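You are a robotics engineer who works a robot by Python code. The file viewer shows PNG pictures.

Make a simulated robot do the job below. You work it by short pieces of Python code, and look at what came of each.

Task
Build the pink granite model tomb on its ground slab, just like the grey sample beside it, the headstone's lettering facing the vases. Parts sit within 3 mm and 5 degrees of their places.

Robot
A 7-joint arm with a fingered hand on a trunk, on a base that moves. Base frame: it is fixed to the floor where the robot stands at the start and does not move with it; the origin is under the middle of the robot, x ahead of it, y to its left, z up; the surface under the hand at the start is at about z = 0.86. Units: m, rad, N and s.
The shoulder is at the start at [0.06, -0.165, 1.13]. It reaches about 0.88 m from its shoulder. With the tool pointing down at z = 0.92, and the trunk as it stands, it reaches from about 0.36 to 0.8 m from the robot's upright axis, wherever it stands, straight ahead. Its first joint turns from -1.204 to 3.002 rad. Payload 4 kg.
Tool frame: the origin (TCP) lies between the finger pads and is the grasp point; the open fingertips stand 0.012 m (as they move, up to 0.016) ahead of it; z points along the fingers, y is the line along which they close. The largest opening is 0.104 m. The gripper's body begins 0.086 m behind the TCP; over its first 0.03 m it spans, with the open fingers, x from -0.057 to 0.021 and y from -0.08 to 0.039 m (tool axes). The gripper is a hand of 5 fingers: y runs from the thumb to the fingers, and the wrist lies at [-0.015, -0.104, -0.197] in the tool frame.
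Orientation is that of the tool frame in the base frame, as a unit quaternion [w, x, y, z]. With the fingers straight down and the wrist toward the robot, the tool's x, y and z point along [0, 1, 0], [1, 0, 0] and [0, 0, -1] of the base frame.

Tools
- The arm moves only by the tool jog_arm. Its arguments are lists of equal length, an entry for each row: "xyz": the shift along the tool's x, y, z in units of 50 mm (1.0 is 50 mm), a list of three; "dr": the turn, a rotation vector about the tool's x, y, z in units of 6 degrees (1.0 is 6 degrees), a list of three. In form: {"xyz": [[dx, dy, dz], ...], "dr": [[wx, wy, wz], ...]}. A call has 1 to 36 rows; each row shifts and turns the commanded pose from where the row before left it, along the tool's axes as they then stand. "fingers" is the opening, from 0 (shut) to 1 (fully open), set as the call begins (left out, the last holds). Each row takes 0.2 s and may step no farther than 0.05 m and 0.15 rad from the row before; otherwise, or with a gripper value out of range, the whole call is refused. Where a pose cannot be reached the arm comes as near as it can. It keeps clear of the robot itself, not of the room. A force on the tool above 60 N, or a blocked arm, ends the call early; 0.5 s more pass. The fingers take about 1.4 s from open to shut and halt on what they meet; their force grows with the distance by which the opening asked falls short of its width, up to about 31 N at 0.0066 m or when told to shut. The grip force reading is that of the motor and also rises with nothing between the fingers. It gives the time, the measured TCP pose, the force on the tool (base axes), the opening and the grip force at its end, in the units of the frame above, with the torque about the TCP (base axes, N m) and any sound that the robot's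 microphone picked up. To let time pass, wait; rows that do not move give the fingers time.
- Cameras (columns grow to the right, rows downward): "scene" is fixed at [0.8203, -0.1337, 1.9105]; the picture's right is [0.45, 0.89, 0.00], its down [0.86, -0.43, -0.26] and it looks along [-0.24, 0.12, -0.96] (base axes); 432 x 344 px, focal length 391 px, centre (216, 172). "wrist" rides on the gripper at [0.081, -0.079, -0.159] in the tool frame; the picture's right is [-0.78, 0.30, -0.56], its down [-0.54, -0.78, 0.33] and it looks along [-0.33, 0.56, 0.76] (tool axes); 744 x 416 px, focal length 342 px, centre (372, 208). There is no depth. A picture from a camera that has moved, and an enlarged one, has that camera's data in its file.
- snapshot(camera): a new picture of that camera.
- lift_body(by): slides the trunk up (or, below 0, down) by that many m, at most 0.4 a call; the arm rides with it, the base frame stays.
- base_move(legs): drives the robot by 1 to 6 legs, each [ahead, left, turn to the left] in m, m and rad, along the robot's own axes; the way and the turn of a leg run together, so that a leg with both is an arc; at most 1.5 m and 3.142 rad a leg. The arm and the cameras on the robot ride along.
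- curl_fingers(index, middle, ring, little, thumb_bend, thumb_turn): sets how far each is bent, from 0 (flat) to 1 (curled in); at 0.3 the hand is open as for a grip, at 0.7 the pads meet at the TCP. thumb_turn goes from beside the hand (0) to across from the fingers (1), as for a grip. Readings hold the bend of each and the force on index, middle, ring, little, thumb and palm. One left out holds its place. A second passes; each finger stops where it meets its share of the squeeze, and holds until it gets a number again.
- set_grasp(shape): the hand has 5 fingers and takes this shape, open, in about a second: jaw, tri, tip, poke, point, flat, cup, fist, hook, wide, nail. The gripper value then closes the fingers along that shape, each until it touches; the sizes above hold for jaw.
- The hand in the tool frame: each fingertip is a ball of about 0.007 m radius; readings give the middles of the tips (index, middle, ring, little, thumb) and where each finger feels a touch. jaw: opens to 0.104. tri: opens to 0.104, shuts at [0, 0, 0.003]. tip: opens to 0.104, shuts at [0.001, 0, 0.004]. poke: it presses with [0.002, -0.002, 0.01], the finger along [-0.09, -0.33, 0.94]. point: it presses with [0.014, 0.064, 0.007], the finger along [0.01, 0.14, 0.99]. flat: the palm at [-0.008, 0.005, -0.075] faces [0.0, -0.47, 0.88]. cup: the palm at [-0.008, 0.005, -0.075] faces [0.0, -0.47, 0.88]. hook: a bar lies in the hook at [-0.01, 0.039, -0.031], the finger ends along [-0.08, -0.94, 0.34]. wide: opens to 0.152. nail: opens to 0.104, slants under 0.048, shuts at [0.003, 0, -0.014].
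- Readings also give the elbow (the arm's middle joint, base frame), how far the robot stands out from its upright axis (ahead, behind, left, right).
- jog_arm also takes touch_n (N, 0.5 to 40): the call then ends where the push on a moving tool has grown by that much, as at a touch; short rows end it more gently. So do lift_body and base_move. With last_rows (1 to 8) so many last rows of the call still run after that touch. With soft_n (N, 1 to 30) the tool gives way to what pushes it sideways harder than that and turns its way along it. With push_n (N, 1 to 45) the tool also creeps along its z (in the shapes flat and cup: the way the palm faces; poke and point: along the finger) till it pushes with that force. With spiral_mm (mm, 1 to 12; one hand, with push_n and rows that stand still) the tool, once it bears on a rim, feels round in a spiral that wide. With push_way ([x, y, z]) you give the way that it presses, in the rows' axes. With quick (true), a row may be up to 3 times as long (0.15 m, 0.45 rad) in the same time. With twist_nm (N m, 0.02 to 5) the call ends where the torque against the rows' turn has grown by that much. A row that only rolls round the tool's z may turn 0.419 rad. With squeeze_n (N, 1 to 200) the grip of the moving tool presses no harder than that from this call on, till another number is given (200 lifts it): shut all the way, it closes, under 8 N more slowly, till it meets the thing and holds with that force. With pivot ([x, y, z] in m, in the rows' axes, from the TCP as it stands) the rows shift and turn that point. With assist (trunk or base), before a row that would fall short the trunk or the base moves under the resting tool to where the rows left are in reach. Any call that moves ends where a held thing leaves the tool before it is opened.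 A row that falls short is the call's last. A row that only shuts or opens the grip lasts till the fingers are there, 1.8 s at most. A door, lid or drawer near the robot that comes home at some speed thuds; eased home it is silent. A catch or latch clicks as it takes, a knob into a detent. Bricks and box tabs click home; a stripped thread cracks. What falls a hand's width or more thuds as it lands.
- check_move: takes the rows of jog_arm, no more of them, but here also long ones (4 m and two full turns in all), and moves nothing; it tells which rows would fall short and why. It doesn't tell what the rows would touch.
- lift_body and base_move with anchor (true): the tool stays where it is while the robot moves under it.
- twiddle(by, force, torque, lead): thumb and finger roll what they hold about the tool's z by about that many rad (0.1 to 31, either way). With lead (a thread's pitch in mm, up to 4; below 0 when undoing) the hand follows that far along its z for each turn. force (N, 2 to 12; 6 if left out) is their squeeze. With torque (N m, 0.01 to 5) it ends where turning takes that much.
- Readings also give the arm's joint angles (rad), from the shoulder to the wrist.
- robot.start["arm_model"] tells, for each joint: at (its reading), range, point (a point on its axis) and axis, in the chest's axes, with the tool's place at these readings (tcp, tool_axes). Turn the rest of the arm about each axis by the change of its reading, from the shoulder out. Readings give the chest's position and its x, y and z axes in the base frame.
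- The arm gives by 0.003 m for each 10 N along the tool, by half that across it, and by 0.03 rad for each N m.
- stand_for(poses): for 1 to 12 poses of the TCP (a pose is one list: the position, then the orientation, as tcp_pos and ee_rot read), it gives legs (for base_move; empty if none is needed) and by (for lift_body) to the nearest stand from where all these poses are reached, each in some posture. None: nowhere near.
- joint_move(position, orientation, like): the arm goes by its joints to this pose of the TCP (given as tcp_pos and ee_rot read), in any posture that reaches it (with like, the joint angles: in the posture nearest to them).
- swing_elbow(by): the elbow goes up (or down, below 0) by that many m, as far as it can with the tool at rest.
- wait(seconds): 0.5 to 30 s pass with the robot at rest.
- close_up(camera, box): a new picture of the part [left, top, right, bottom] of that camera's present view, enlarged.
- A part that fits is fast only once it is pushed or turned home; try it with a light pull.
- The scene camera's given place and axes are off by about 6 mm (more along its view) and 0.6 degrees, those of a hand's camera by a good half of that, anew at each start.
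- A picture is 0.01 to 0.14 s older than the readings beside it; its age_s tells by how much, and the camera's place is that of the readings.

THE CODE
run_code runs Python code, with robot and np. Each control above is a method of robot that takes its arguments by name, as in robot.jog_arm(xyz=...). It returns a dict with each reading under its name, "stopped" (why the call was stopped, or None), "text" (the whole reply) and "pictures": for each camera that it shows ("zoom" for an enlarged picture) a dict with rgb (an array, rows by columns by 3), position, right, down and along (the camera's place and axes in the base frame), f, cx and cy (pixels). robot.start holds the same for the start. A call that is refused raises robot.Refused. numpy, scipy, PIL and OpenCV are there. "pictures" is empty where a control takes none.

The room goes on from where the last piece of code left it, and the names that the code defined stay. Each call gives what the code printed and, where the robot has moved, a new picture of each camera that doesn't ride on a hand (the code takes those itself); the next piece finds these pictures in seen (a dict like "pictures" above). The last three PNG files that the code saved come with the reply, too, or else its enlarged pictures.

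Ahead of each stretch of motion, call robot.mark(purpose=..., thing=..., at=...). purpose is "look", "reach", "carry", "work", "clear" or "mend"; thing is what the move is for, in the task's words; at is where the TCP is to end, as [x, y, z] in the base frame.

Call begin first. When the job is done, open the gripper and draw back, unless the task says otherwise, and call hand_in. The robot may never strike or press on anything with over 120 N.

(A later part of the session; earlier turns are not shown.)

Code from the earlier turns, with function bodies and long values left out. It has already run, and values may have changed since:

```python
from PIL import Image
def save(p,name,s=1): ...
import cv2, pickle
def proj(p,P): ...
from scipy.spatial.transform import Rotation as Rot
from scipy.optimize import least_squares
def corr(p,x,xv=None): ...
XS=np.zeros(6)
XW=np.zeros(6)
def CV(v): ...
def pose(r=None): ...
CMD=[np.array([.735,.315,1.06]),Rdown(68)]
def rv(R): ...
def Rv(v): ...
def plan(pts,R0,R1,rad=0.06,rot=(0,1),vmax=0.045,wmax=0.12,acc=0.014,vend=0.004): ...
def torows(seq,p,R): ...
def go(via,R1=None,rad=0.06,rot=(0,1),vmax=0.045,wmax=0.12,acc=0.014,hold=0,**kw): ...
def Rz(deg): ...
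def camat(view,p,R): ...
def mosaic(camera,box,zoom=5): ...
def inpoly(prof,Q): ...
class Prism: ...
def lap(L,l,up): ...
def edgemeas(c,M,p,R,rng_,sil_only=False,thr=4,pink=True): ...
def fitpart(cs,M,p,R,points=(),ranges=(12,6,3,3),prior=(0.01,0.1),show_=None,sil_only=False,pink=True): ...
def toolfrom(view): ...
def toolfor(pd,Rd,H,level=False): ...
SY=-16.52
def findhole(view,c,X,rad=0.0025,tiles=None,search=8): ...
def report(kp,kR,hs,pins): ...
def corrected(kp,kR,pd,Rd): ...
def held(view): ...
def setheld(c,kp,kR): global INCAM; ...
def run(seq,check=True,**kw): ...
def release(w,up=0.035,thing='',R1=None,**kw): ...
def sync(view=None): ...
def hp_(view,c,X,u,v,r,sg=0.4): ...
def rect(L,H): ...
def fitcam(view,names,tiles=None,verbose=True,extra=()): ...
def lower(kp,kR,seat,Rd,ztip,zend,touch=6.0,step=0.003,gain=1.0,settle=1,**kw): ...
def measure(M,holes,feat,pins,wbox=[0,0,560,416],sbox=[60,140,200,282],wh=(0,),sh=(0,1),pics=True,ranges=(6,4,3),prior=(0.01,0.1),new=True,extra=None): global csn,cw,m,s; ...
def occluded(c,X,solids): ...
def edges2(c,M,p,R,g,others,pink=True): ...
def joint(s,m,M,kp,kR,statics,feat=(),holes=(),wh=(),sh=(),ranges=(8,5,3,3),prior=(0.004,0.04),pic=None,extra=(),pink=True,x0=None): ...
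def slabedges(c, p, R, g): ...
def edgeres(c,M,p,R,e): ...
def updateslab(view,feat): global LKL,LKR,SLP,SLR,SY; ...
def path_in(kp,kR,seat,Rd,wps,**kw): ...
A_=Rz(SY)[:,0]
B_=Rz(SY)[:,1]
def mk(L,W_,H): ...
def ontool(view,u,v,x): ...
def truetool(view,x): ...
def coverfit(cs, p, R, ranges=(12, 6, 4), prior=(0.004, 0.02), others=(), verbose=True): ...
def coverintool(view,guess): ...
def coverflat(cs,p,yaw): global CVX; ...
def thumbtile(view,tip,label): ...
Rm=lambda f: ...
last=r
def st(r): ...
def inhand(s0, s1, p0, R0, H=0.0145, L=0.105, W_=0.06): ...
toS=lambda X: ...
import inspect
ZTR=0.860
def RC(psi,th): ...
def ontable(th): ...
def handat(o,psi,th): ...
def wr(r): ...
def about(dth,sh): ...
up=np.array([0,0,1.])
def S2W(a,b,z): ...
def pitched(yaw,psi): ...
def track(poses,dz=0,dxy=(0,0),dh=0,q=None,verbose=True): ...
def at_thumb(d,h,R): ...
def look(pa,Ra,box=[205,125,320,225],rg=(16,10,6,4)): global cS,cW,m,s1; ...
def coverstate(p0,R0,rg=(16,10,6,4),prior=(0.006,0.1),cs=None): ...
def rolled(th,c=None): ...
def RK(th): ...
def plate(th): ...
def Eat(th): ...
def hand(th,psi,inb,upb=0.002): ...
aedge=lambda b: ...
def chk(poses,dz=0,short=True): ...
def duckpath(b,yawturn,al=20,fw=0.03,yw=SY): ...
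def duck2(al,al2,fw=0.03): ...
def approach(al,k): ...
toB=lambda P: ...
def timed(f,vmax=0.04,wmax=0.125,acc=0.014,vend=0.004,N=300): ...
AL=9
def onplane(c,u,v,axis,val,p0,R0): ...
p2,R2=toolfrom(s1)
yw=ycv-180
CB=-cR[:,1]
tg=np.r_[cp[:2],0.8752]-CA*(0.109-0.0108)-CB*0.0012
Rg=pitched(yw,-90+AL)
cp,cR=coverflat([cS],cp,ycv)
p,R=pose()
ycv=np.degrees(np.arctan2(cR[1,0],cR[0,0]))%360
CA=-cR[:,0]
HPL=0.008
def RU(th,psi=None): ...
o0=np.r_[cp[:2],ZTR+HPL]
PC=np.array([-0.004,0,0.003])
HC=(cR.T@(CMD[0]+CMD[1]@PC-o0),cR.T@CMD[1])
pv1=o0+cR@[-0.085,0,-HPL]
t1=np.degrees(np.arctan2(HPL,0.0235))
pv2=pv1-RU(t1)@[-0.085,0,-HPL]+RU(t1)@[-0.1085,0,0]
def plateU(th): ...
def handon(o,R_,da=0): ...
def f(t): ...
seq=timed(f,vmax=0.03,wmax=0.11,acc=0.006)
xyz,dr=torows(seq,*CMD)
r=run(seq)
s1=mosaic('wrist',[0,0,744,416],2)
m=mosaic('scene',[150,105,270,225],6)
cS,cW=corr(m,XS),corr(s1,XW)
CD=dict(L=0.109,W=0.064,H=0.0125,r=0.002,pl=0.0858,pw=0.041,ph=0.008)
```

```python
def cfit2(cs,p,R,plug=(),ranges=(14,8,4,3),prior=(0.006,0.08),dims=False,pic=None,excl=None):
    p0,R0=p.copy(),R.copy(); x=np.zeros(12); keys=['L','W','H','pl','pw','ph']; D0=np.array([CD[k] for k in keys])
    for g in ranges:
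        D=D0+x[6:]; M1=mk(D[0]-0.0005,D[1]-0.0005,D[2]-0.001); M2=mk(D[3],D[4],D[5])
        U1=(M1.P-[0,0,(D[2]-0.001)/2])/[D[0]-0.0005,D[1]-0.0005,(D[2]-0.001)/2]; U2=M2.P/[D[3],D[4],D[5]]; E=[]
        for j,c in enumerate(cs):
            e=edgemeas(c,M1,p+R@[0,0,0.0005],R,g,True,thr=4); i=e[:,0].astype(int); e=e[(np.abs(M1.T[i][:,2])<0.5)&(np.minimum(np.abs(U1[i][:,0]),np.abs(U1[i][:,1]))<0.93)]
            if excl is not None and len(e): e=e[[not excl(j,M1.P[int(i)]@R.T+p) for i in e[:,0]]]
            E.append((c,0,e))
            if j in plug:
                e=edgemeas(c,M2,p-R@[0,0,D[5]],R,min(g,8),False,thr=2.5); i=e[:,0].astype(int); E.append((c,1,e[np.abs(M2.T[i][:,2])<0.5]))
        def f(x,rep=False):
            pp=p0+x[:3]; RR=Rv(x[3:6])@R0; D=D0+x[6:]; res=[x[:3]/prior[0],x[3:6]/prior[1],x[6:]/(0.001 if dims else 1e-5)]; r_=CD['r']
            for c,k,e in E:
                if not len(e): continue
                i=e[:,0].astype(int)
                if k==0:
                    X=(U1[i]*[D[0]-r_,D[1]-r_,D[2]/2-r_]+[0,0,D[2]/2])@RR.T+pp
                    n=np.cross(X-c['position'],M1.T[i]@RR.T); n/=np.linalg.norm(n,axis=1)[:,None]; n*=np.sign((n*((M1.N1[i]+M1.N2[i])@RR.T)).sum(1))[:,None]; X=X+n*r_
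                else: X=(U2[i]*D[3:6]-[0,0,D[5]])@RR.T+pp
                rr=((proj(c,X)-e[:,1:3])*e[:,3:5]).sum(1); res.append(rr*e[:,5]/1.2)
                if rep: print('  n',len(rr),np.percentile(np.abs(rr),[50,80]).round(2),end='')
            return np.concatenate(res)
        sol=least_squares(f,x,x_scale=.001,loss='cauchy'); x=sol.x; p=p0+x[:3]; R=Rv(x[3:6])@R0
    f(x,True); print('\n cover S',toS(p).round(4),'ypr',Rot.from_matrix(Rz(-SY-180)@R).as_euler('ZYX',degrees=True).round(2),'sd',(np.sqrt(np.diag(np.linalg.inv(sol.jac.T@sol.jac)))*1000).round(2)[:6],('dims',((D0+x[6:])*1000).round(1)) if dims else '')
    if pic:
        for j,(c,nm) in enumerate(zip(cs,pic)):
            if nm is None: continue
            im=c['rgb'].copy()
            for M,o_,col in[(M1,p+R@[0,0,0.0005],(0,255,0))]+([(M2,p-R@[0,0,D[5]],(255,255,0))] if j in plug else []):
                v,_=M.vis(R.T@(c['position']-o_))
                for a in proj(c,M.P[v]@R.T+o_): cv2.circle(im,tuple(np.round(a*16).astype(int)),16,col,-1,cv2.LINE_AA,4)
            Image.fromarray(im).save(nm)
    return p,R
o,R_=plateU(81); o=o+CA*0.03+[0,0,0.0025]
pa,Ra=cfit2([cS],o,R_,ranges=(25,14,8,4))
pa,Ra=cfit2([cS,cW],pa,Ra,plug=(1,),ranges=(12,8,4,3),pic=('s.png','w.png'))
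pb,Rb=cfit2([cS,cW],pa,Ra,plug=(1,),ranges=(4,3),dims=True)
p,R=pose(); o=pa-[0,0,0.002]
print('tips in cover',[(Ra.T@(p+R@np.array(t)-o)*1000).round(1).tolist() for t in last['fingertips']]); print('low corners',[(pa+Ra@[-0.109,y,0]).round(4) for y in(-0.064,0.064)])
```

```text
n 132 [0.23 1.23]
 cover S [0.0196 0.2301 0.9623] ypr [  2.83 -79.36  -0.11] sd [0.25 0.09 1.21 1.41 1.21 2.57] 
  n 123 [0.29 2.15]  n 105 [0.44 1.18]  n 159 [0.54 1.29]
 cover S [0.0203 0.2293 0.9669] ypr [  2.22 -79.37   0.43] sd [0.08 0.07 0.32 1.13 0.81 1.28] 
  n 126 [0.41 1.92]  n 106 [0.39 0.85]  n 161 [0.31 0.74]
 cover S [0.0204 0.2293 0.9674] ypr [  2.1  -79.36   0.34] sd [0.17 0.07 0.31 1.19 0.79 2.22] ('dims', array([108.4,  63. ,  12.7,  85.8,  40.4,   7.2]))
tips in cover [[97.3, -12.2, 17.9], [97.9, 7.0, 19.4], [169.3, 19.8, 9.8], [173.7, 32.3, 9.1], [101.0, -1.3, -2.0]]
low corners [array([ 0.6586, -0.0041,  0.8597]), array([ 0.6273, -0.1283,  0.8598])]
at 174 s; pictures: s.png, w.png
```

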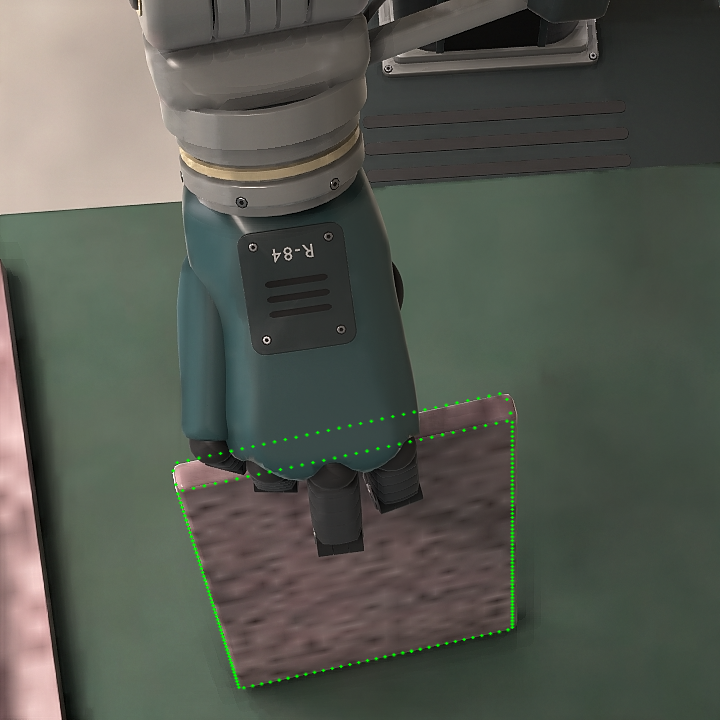

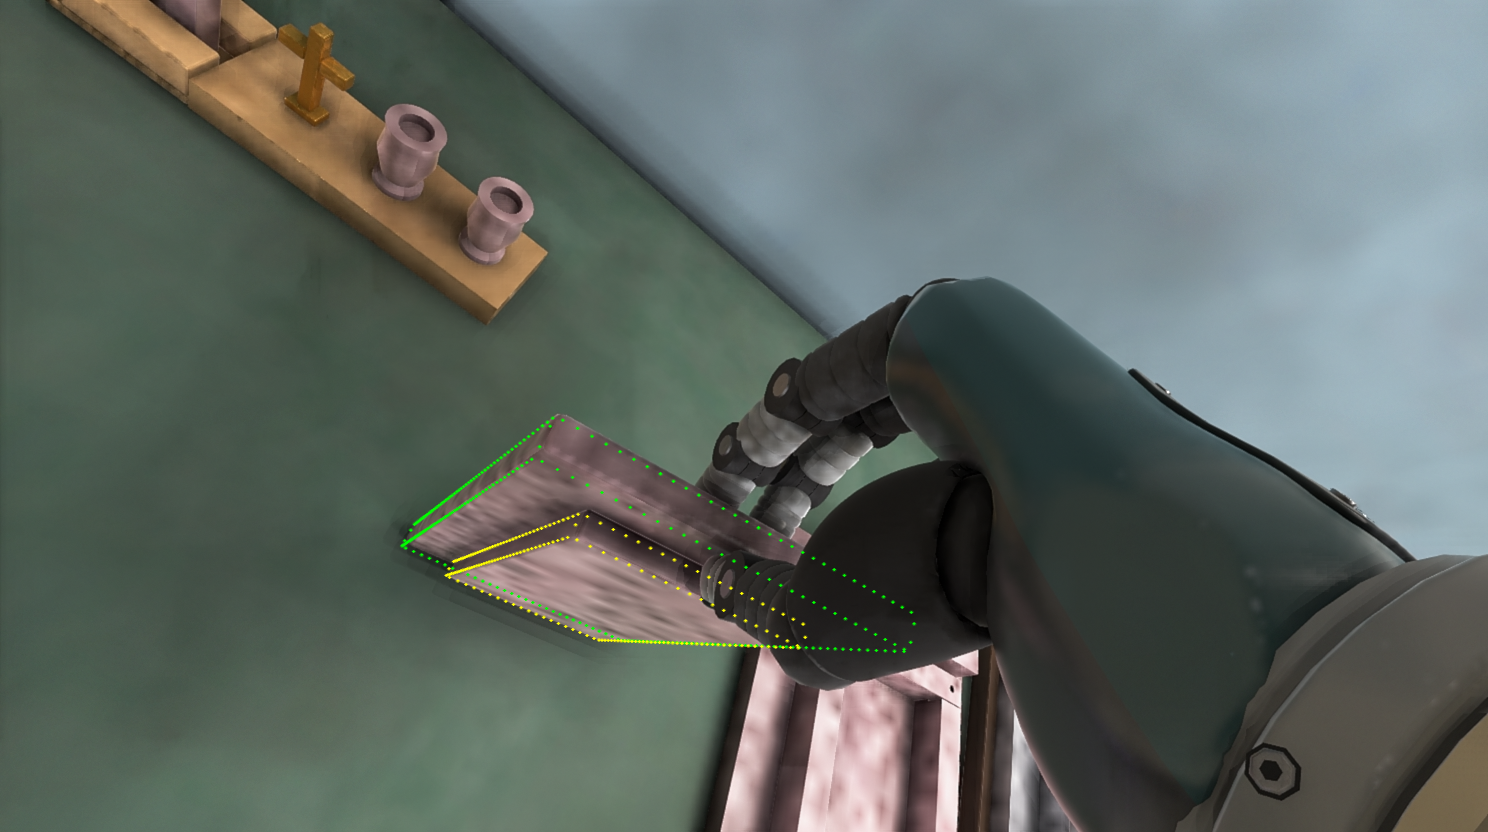

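```python
ycv=SY+180+2.3; th0=79.4; CA=-Rz(ycv)[:,0]
p,R=pose(); pvt=np.r_[(pa+Ra@[-0.1085,0,0])[:2],ZTR]
def rollto(th,da,lift):
    D=RU(th)@RU(th0).T; Rh=D@CMD[1]@Rv([-np.radians(da),0,0]); return pvt+D@(CMD[0]+CMD[1]@PC-pvt)-Rh@PC+up*lift,Rh
seq=[rollto(*a) for a in((80.6,0.3,0),(83.5,1,0),(86,1.8,0.0015),(87,2,0.005),(87.2,2,0.010),(87.2,2,0.015),(87.2,2,0.017))]; seq+=[seq[-1]]*2
robot.mark(purpose='carry',thing='cover slab',at=seq[-1][0].tolist())
r=run(seq); st(r); wr(r)
s0=s1; s1=mosaic('wrist',[0,0,744,416],2); m=mosaic('scene',[150,105,270,225],6); cS,cW=corr(m,XS),corr(s1,XW)
Image.fromarray(np.concatenate([s0['rgb'][380:700,380:900],s1['rgb'][380:700,380:900]],0)).resize((1040,1280),Image.LANCZOS).save('z.png')
D=RU(87.2)@RU(th0).T; pb=pvt+D@(pa+[0,0,0.0005]-pvt)+up*0.013; Rb=D@Ra
pb,Rb=cfit2([cS,cW],pb,Rb,plug=(1,),ranges=(16,10,6,3),pic=('s.png','w.png'))
p,R=pose(); o=pb-[0,0,0.002]
print('tips in cover',[(Rb.T@(p+R@np.array(t)-o)*1000).round(1).tolist() for t in last['fingertips']]); print('low corners',[(pb+Rb@[-0.109,y,0]).round(4) for y in(-0.064,0.064)])
```

```text
tcp_pos [0.64, -0.0613, 1.0852]; ee_rot [-0.001, 0.807, 0.591, -0.01]; contact_force [-0.9, 1.2, -11.6]; torque [0.03, -0.05, -0.03]; gripper_width 0.0059; grip_force 31.3; joint angles [0.257, 0.248, -0.283, 2.119, 0.155, -1.67, 0.288]; elbow [0.2794, -0.0495, 1.0971]; stopped None; 
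rows 9 t 177.4 err mm [-0.4  1.6  1. ] mrad [ 3.9 -1.6  0.6] mean [-0.17, -0.06, -12.24]
  ff [16.3, 10.5, 0.1, 0.0, 26.6, 0.0] tips [[0.0052, 0.0114, 0.0047], [-0.0098, 0.0103, 0.0023], [-0.0003, -0.0091, 0.002]] touch [[0.0067, 0.0077, 0.004], [-0.0099, 0.0058, 0.0034], None, None, [0.0001, -0.0053, 0.0015]] torque [0.03, -0.05, -0.03]
  F tool [ 0.07  0.02 12.24] T tool [-0.038  0.044  0.03 ] F base [ -0.17  -0.06 -12.24]
  n 5 [0.96 1.48]  n 101 [1.34 2.22]  n 127 [1.33 2.03]
 cover S [0.0348 0.2306 0.9729] ypr [  2.78 -88.11  -1.94] sd [0.19 0.25 0.87 2.3  1.45 3.05] 
tips in cover [[108.9, -8.2, 16.5], [111.6, 6.7, 15.1], [181.2, 20.0, 3.3], [185.5, 32.5, 2.8], [112.6, -3.4, -4.0]]
low corners [array([ 0.6588, -0.0034,  0.864 ]), array([ 0.6236, -0.1265,  0.8639])]
at 177 s; pictures: scene, z.png, s.png, w.png
```

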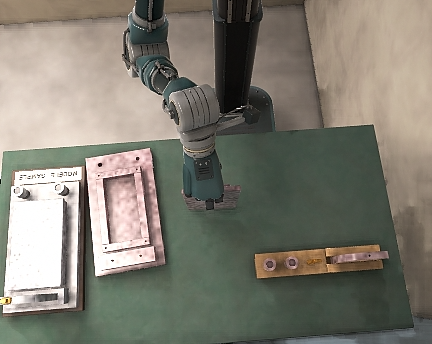

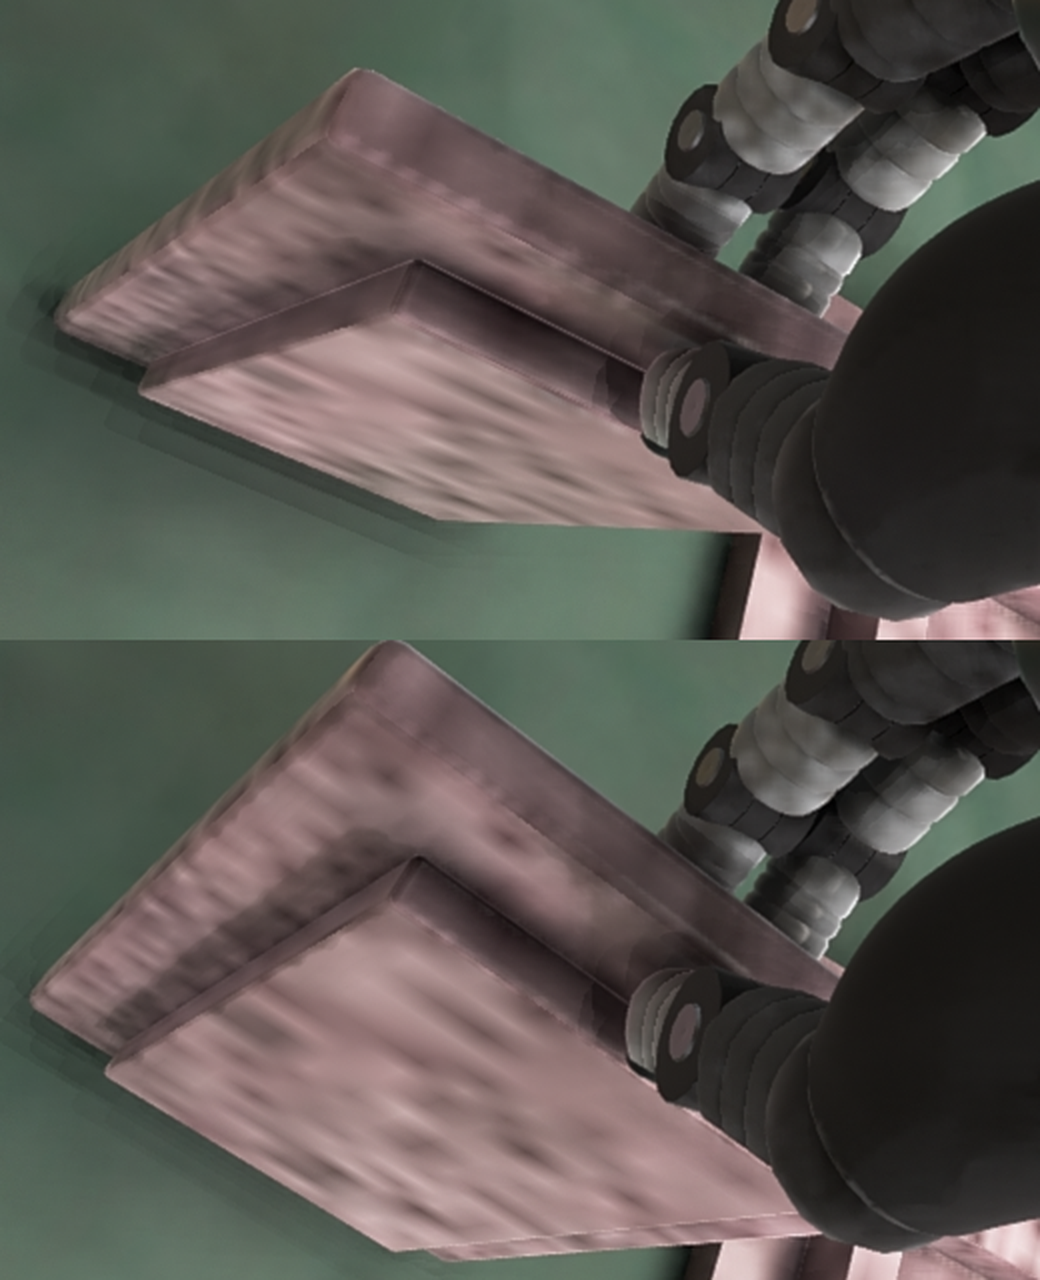

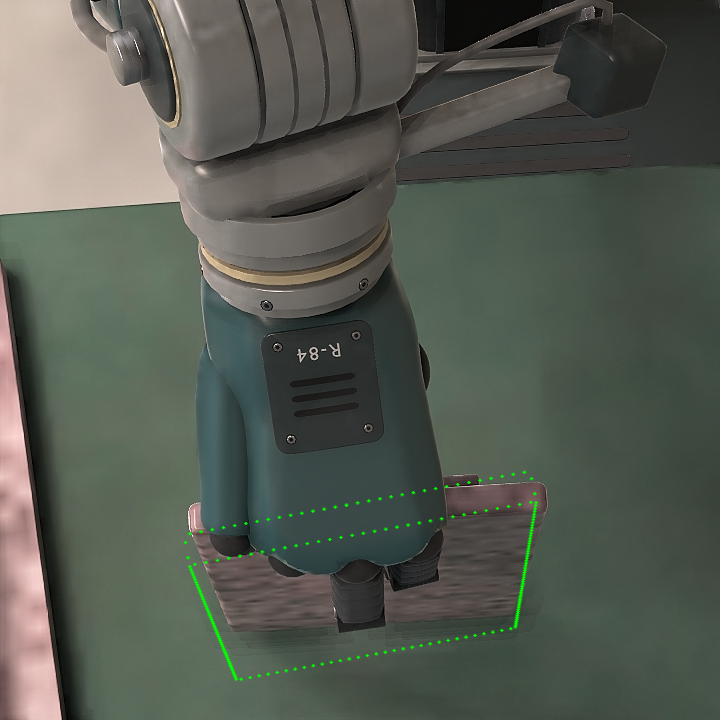

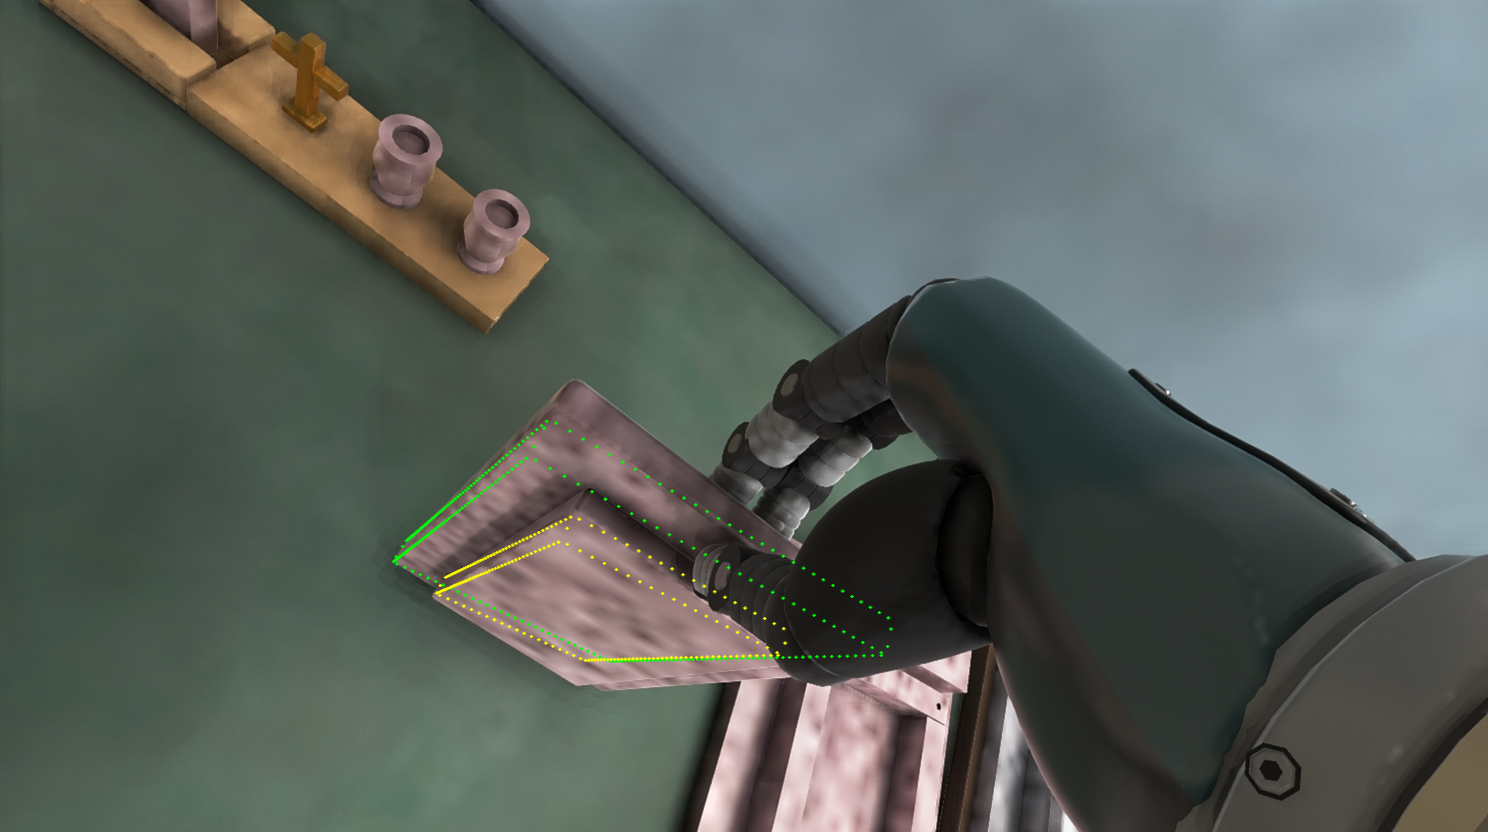

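```python
def ptfit(obs,p0,R0):
    def f(x): return np.concatenate([(proj(c,p0+x[:3]+Rv(x[3:])@R0@np.array(X))-[u,v]) for c,X,u,v in obs]+[x[:3]/0.02,x[3:]/0.5])
    s_=least_squares(f,np.zeros(6),x_scale=0.001); print('pt res',s_.fun[:-6].round(1)); return p0+s_.x[:3],Rv(s_.x[3:])@R0
L,W_,H=CD['L']-0.0007,CD['W']-0.0007,CD['H']; pl,pw_,ph=CD['pl'],CD['pw'],CD['ph']
obs=[(cW,[L,-W_,H-0.0007],573,379),(cW,[-L,-W_,0.0007],394,560),(cW,[pl,-pw_,0],588,488),(cW,[-pl,-pw_,-ph],433,596),(cW,[-pl,pw_,-ph],578,685),(cW,[-L,W_,0.0007],603,690),(cS,[L,-W_,0.0007],545,483),(cS,[L,W_,0.0007],189,505),(cS,[-L,W_,H],232,629),(cS,[-L,-W_,H],517,614)]
pb,Rb=ptfit(obs,pb,Rb)
pb,Rb=cfit2([cS,cW],pb,Rb,plug=(1,),ranges=(6,4,3),pic=('s.png','w.png'))
pc_,Rc_=cfit2([cW],pb,Rb,plug=(0,),ranges=(6,4,3))
def inhandrep(pb,Rb):
    p,R=pose(); o=pb-[0,0,0.002]
    print('tips in cover',[(Rb.T@(p+R@np.array(last['fingertips'][i])-o)*1000).round(1).tolist() for i in(0,1,4)],'low corners',[toS(pb+Rb@[-0.109,y,0]).round(4) for y in(-0.064,0.064)])
    print('heading of lower edge - (SY+90)',round(np.degrees(np.arctan2(-Rb[1,1],-Rb[0,1]))-SY-90,2),'roll',round(np.degrees(np.arcsin(-Rb[2,1])),2),'theta',round(np.degrees(np.arctan2(Rb[2,0],Rb[2,2])),2))
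inhandrep(pb,Rb); inhandrep(pc_,Rc_)
```

```text
pt res [ 1.  -3.  -3.   1.7 -0.8 -0.3 -2.5  0.2 -1.5  0.1 -0.3  1.6 -1.7 -1.6 -0.9 -1.6 -2.   5.  -2.2  2.1]
  n 79 [0.32 1.45]  n 132 [0.4  1.03]  n 162 [0.58 1.37]
 cover S [0.0292 0.2336 0.9872] ypr [-165.    -88.86  159.35] sd [0.07 0.07 0.33 0.89 0.8  1.69] 
  n 134 [0.35 0.79]  n 161 [0.52 1.47]
 cover S [0.0299 0.2329 0.9854] ypr [-167.35  -88.76  161.63] sd [0.11 0.12 0.47 1.17 0.92 2.05] 
tips in cover [[95.4, -6.4, 16.0], [97.9, 8.6, 16.2], [98.0, 0.8, -4.0]] low corners [array([0.0334, 0.2968, 0.8778]), array([0.0208, 0.1694, 0.8787])]
heading of lower edge - (SY+90) -5.65 roll -0.4 theta 91.06
tips in cover [[97.3, -7.0, 15.0], [99.8, 8.0, 15.2], [99.9, 0.2, -5.0]] low corners [array([0.034 , 0.2961, 0.8759]), array([0.0212, 0.1687, 0.8768])]
heading of lower edge - (SY+90) -5.71 roll -0.39 theta 91.18
at 177 s; pictures: s.png, w.png
```

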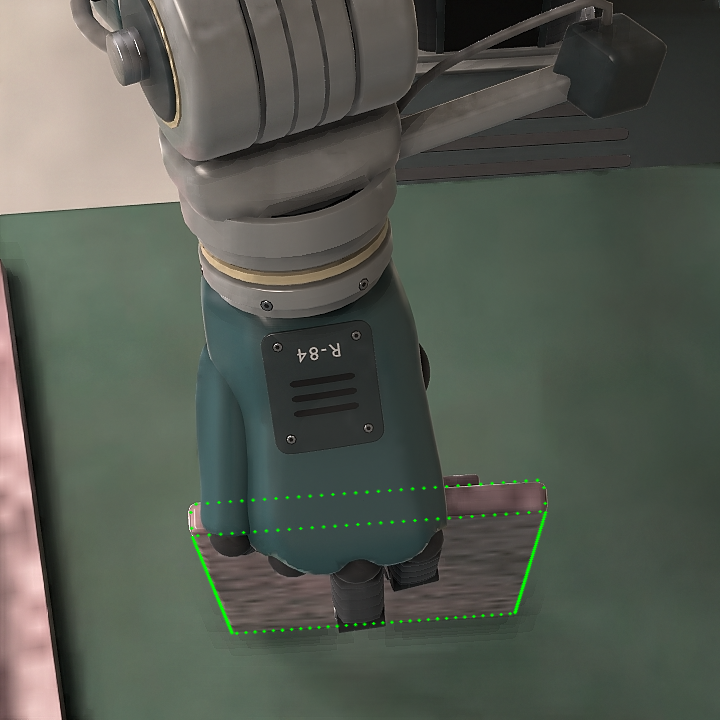

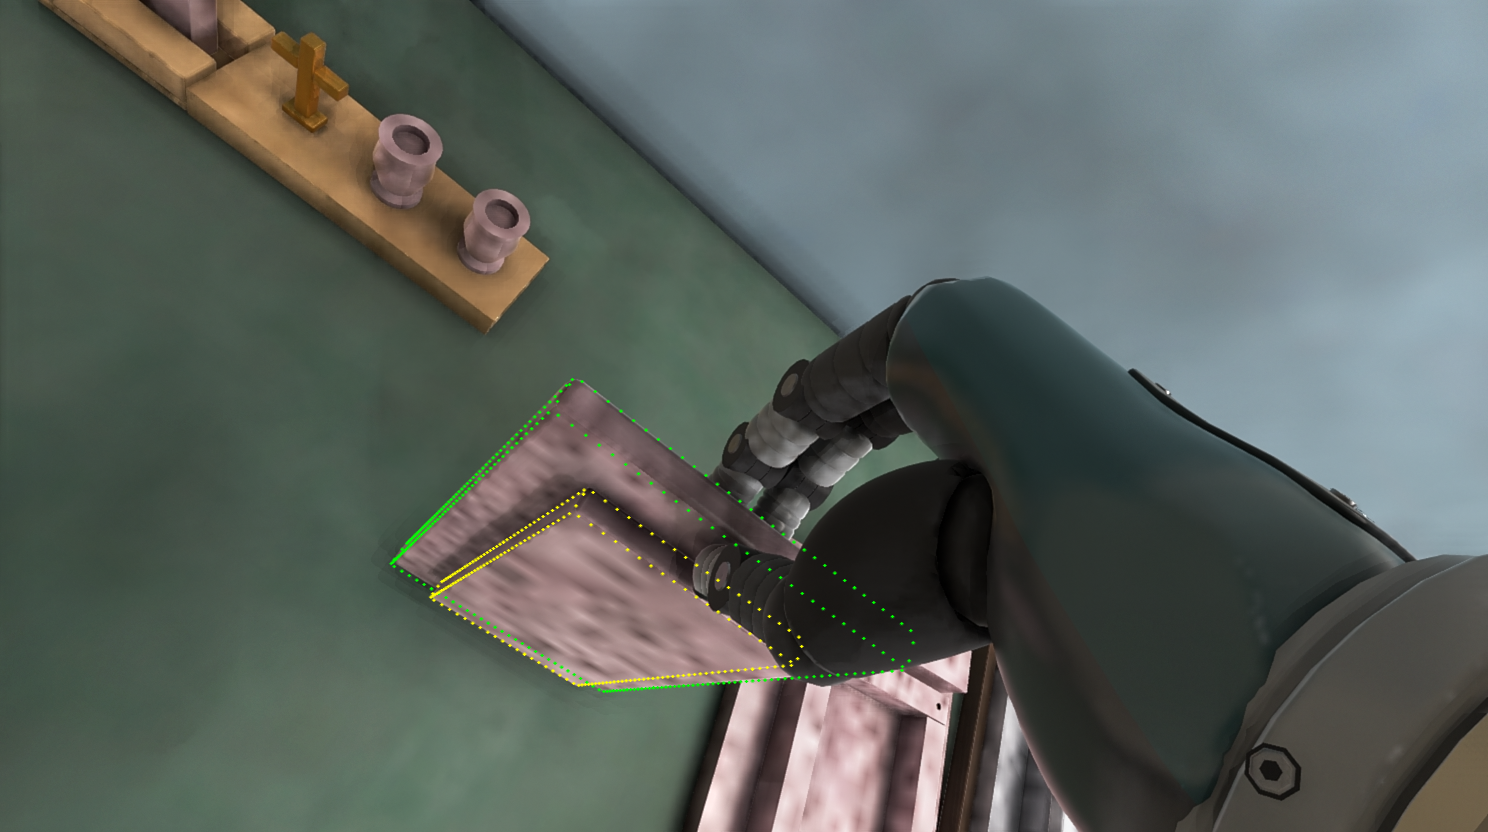

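```python
ZK=0.9026; AH=0.078
low=(pb+pc_)/2+Rb@[-0.109,0,0]; D=Rz(5.7)
def tool_for_low(target,D): return target+D@(CMD[0]-low),D@CMD[1]
tg,Rg=tool_for_low(S2W(AH,0,ZK+0.010),D)
v1=np.r_[CMD[0][:2],tg[2]+0.012]; v2=tg+B_*0.04+[0,0,0.012]
robot.mark(purpose='carry',thing='cover slab',at=tg.tolist())
seq=plan([CMD[0],v1,v2,tg],CMD[1],Rg,rad=[0.04,0.04],rot=(0.1,0.9),vmax=0.028,acc=0.005,vend=0.002); seq+=[seq[-1]]*2
for p_,R_ in seq[:10]: print(toS(p_+low-CMD[0]).round(3),end='')
r=run(seq); st(r); wr(r)
s1=mosaic('wrist',[0,0,744,416],2); m=mosaic('scene',[70,130,200,290],6); cS,cW=corr(m,XS),corr(s1,XW); save(s1,'w.png'); save(m,'s.png')
```

```text
[0.027 0.233 0.882][0.028 0.232 0.891][0.028 0.23  0.904][0.031 0.219 0.918][0.037 0.198 0.924][0.043 0.172 0.925][0.05  0.146 0.925][0.057 0.12  0.925][0.064 0.093 0.925][0.071 0.067 0.924]tcp_pos [0.6242, -0.2976, 1.1209]; ee_rot [0.0, 0.776, 0.63, -0.013]; contact_force [0.6, -0.5, -12.5]; torque [-0.01, -0.05, 0.0]; gripper_width 0.0056; grip_force 31.0; joint angles [0.433, 0.541, 0.115, 1.705, 0.646, -1.553, -0.199]; elbow [0.2779, -0.1568, 1.1538]; stopped None; 
rows 17 t 181.2 err mm [2.3 1.8 1.4] mrad [-0.5  2.8  0.8] mean [0.14, -0.21, -11.97]
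  ff [13.4, 13.7, 0.0, 0.0, 26.8, 0.1] tips [[0.0076, 0.0095, 0.0037], [-0.0098, 0.0124, 0.0039], [-0.0027, -0.0099, 0.002]] touch [[0.0068, 0.0053, 0.0036], [-0.0096, 0.0084, 0.0035], None, None, [-0.0029, -0.0046, 0.0024]] torque [-0.01, -0.05, 0.0]
  F tool [ 0.06  0.38 11.97] T tool [-0.051  0.     0.001] F base [  0.14  -0.21 -11.97]
at 181 s; pictures: scene, w.png, s.png
```

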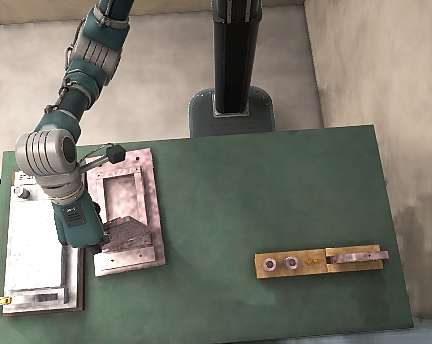

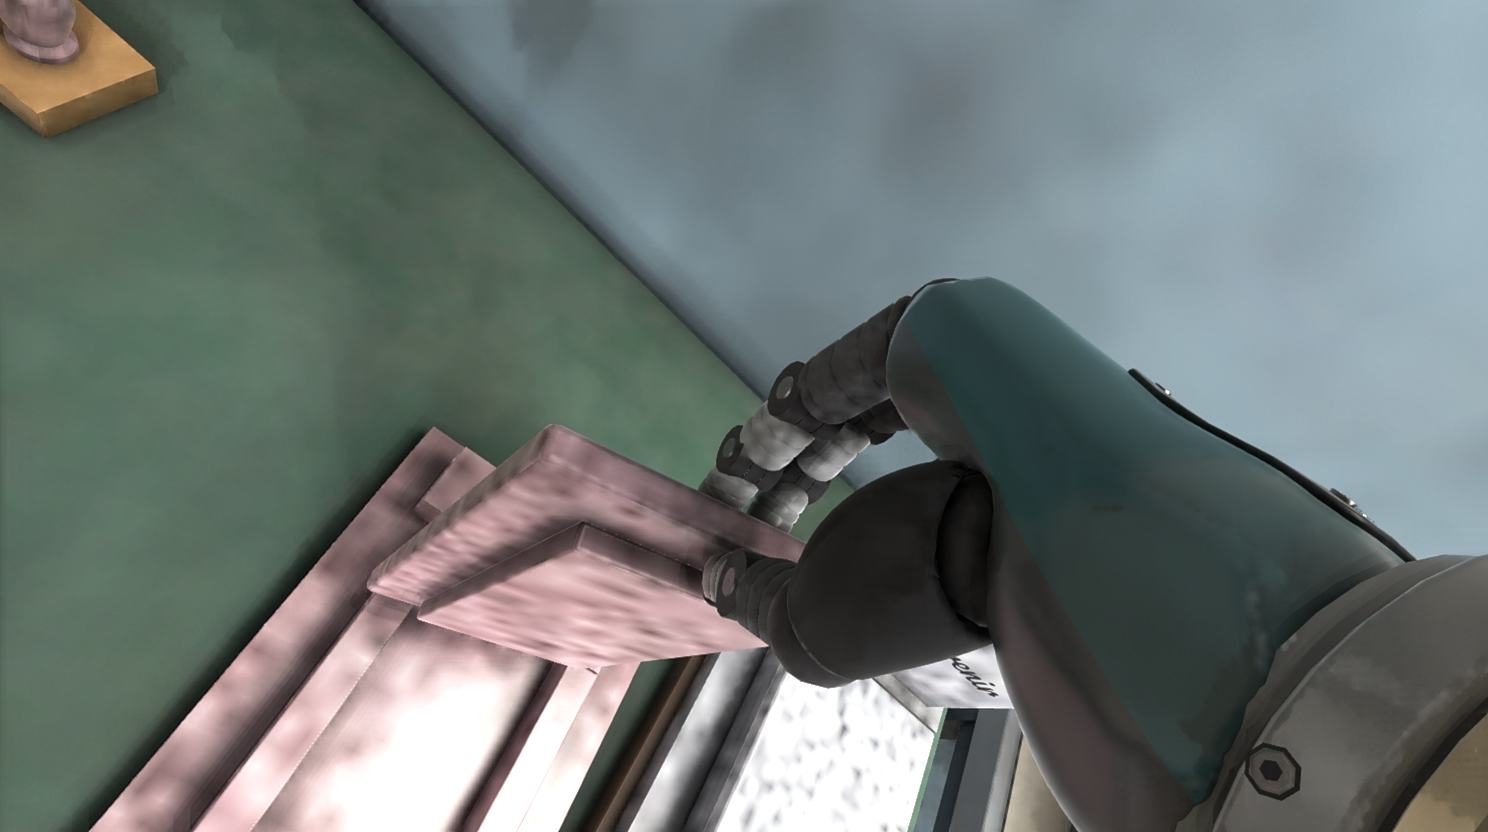

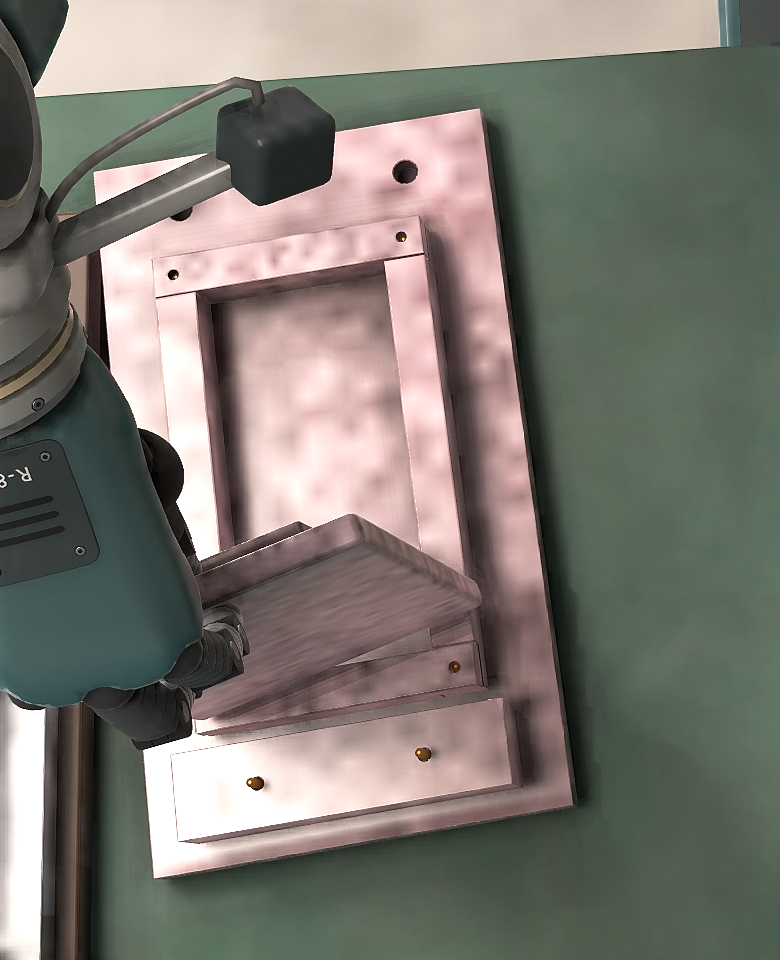

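```python
p0=S2W(AH,0,ZK+0.010+0.109); R0=Rz(12)@D@Rb
obs=[(cW,[L,-W_,H-0.0007],553,424),(cW,[-L,-W_,0.0007],367,587),(cW,[pl,-pw_,0],582,522),(cW,[-pl,-pw_,-ph],418,618),(cW,[-pl,pw_,-ph],570,667),(cS,[L,-W_,0.0007],353,514),(cS,[-L,W_,H],197,719),(cS,[-L,-W_,H],481,607),(cS,[pl,-pw_,-ph],298,522)]
pb,Rb=ptfit(obs,p0,R0)
pb,Rb=cfit2([cS,cW],pb,Rb,plug=(1,),ranges=(6,4,3),pic=('s.png','w.png')); inhandrep(pb,Rb)
ps_,Rs_=cfit2([cS],pb,Rb,ranges=(6,4,3),prior=(np.array([0.005,0.005,0.001]),0.05)); inhandrep(ps_,Rs_)
pc_,Rc_=cfit2([cW],pb,Rb,plug=(0,),ranges=(6,4,3)); inhandrep(pc_,Rc_)
```

```text
pt res [-0.1 -1.2 -1.8  0.6 -2.   1.  -2.6 -1.1  7.1  4.3 -1.9  0.2  1.3  0.7  2.1  1.5 -0.4  1.2]
  n 101 [0.42 1.13]  n 129 [0.42 1.1 ]  n 162 [0.31 0.85]
 cover S [0.0798 0.0007 1.021 ] ypr [ 148.24  -87.94 -135.29] sd [0.04 0.05 0.21 0.9  0.59 0.95] 
tips in cover [[98.2, -8.8, 17.7], [98.7, 8.8, 18.1], [100.0, -1.4, -3.0]] low corners [array([0.0621, 0.0651, 0.9137]), array([ 0.0907, -0.0596,  0.9105])]
heading of lower edge - (SY+90) 12.93 roll 1.45 theta 91.47
  n 100 [0.14 0.67]
 cover S [0.0796 0.0007 1.0211] ypr [ 153.67  -88.03 -140.96] sd [0.23 0.2  0.98 1.7  0.98 2.59] 
tips in cover [[98.2, -8.6, 17.7], [98.7, 9.1, 18.2], [100.0, -1.1, -2.9]] low corners [array([0.0622, 0.0647, 0.9135]), array([ 0.0903, -0.0601,  0.9107])]
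heading of lower edge - (SY+90) 12.7 roll 1.24 theta 91.53
  n 129 [0.33 1.36]  n 163 [0.35 0.81]
 cover S [0.0798 0.0007 1.0209] ypr [ 146.97  -87.9  -133.99] sd [0.11 0.13 0.52 1.31 1.07 1.63] 
tips in cover [[98.2, -8.9, 17.7], [98.8, 8.7, 18.1], [100.1, -1.5, -3.0]] low corners [array([0.0621, 0.0653, 0.9137]), array([ 0.0908, -0.0594,  0.9103])]
heading of lower edge - (SY+90) 12.96 roll 1.51 theta 91.46
at 181 s; pictures: s.png, w.png
```

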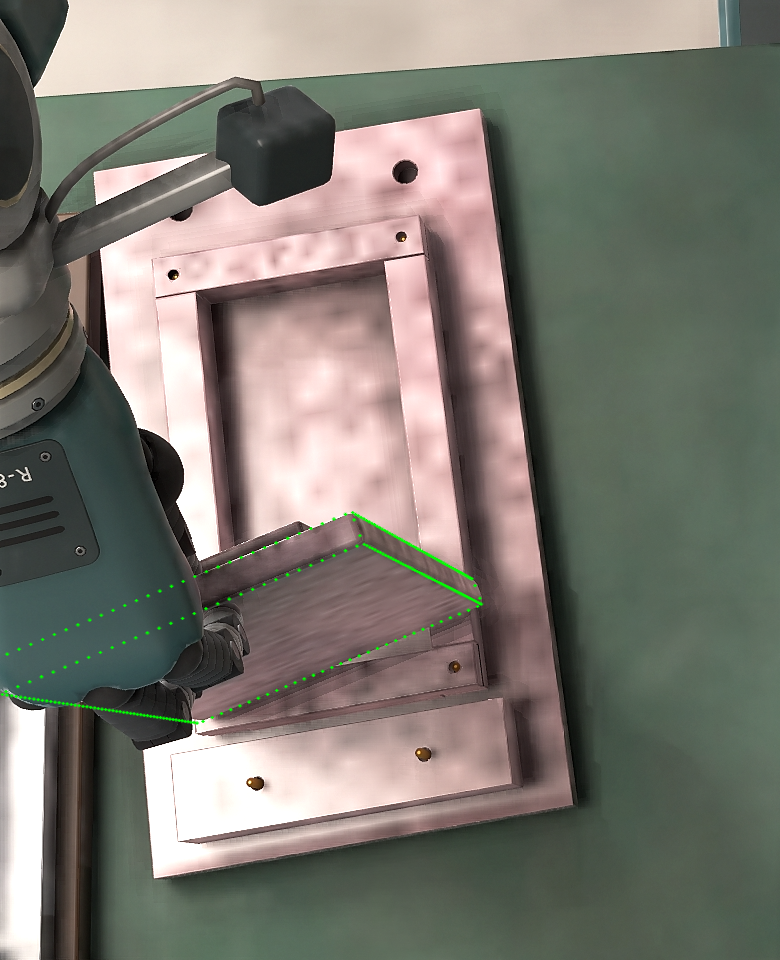

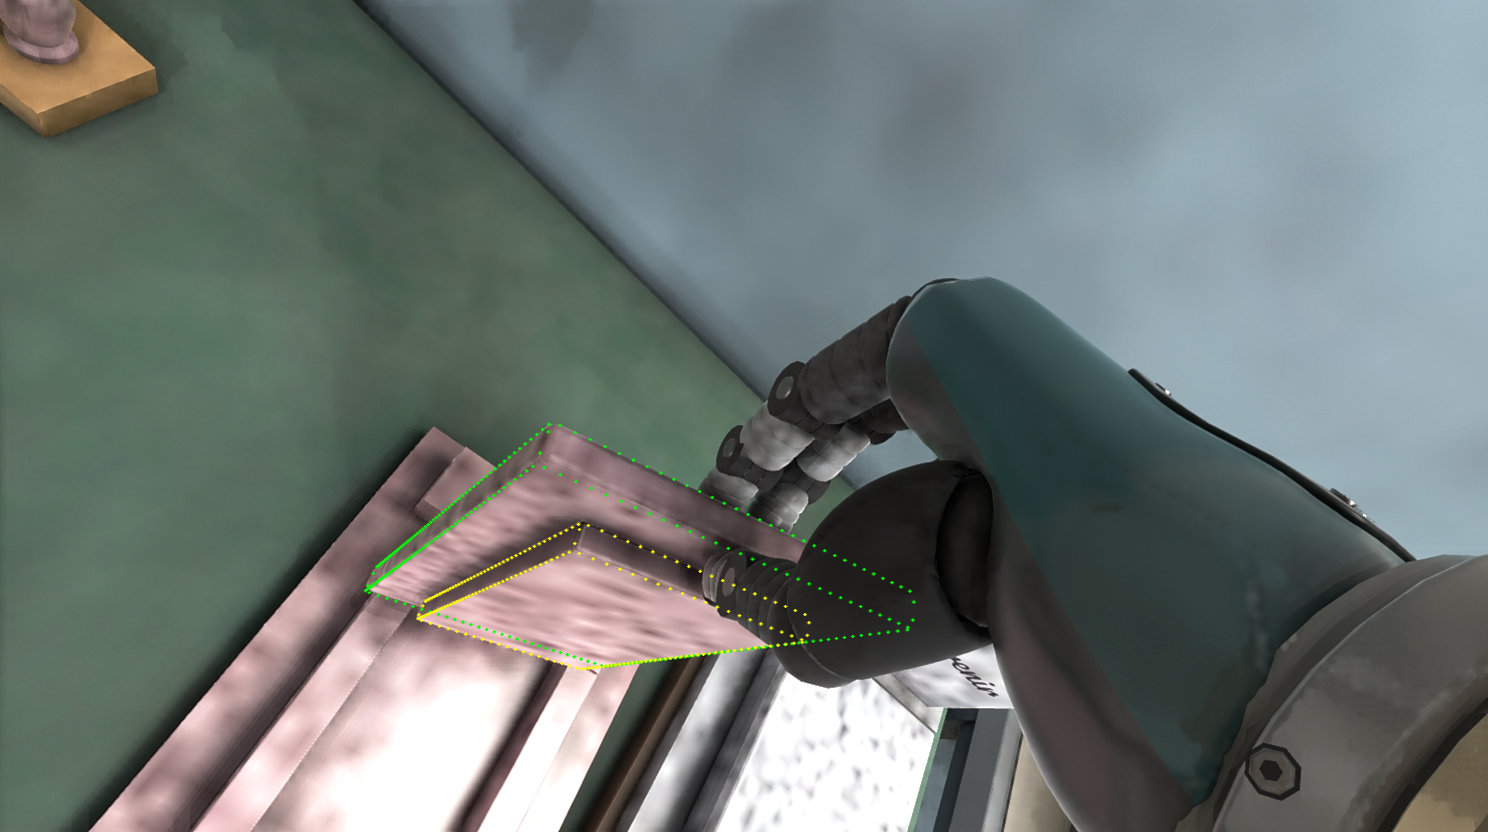

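```python
low=pb+Rb@[-0.109,0,0]; pin_=CMD[0]+CMD[1]@PC; print(toS(low),toS(pb+Rb@[0.099,0,0]))
Dr=Rv(-A_*np.radians(1.0)); 
Dall=Rz(-9.0)@Dr
print(toS(low+Dall@(pb+Rb@[0.099,0,0]-low)))
def tl(fr,dz):
    Dk=Rv(rv(Dall)*fr); tgt=low+(S2W(AH-0.002,0.0002,low[2])-low)*fr+[0,0,dz]; return tgt+Dk@(CMD[0]-low),Dk@CMD[1]
seq=[tl(0.45,-0.001),tl(0.9,-0.003),tl(1,-0.006),tl(1,-0.009),tl(1,-0.0115),tl(1,-0.0135),tl(1,-0.0145)]
robot.mark(purpose='carry',thing='cover slab',at=seq[-1][0].tolist())
r=run(seq,touch_n=11); st(r); wr(r)
s1=mosaic('wrist',[0,0,744,416],2); m=mosaic('scene',[70,130,200,290],6); cS,cW=corr(m,XS),corr(s1,XW); save(s1,'w.png'); save(m,'s.png')
```

```text
[0.0764 0.0028 0.9121] [ 0.0828 -0.0012  1.12  ]
[0.0827 0.0015 1.12  ]
tcp_pos [0.6224, -0.2991, 1.1112]; ee_rot [0.0, 0.822, 0.569, -0.02]; contact_force [0.1, 0.5, -7.3]; torque [0.01, -0.08, -0.02]; gripper_width 0.0059; grip_force 31.3; joint angles [0.408, 0.515, 0.099, 1.737, 0.517, -1.543, -0.058]; elbow [0.275, -0.1473, 1.146]; stopped stopped in row 7: the force on the tool changed by as much as was asked; the commanded pose now lies on the row's line, as far along as the tool got; 
rows 7 t 183.2 err mm [1.  0.9 0. ] mrad [6.1 5.7 4.9] mean None
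  ff [15.6, 12.8, 0.0, 0.0, 27.6, 0.0] tips [[0.0051, 0.0099, 0.0039], [-0.0077, 0.0111, 0.0032], [-0.002, -0.0097, 0.0019]] touch [[0.0036, 0.006, 0.0046], [-0.0084, 0.0067, 0.0037], None, None, [-0.0017, -0.0058, 0.002]] torque [0.01, -0.08, -0.02]
  F tool [0.74 0.08 7.28] T tool [-0.071  0.038  0.021] F base [ 0.1  0.5 -7.3]
at 183 s; pictures: scene, w.png, s.png
```

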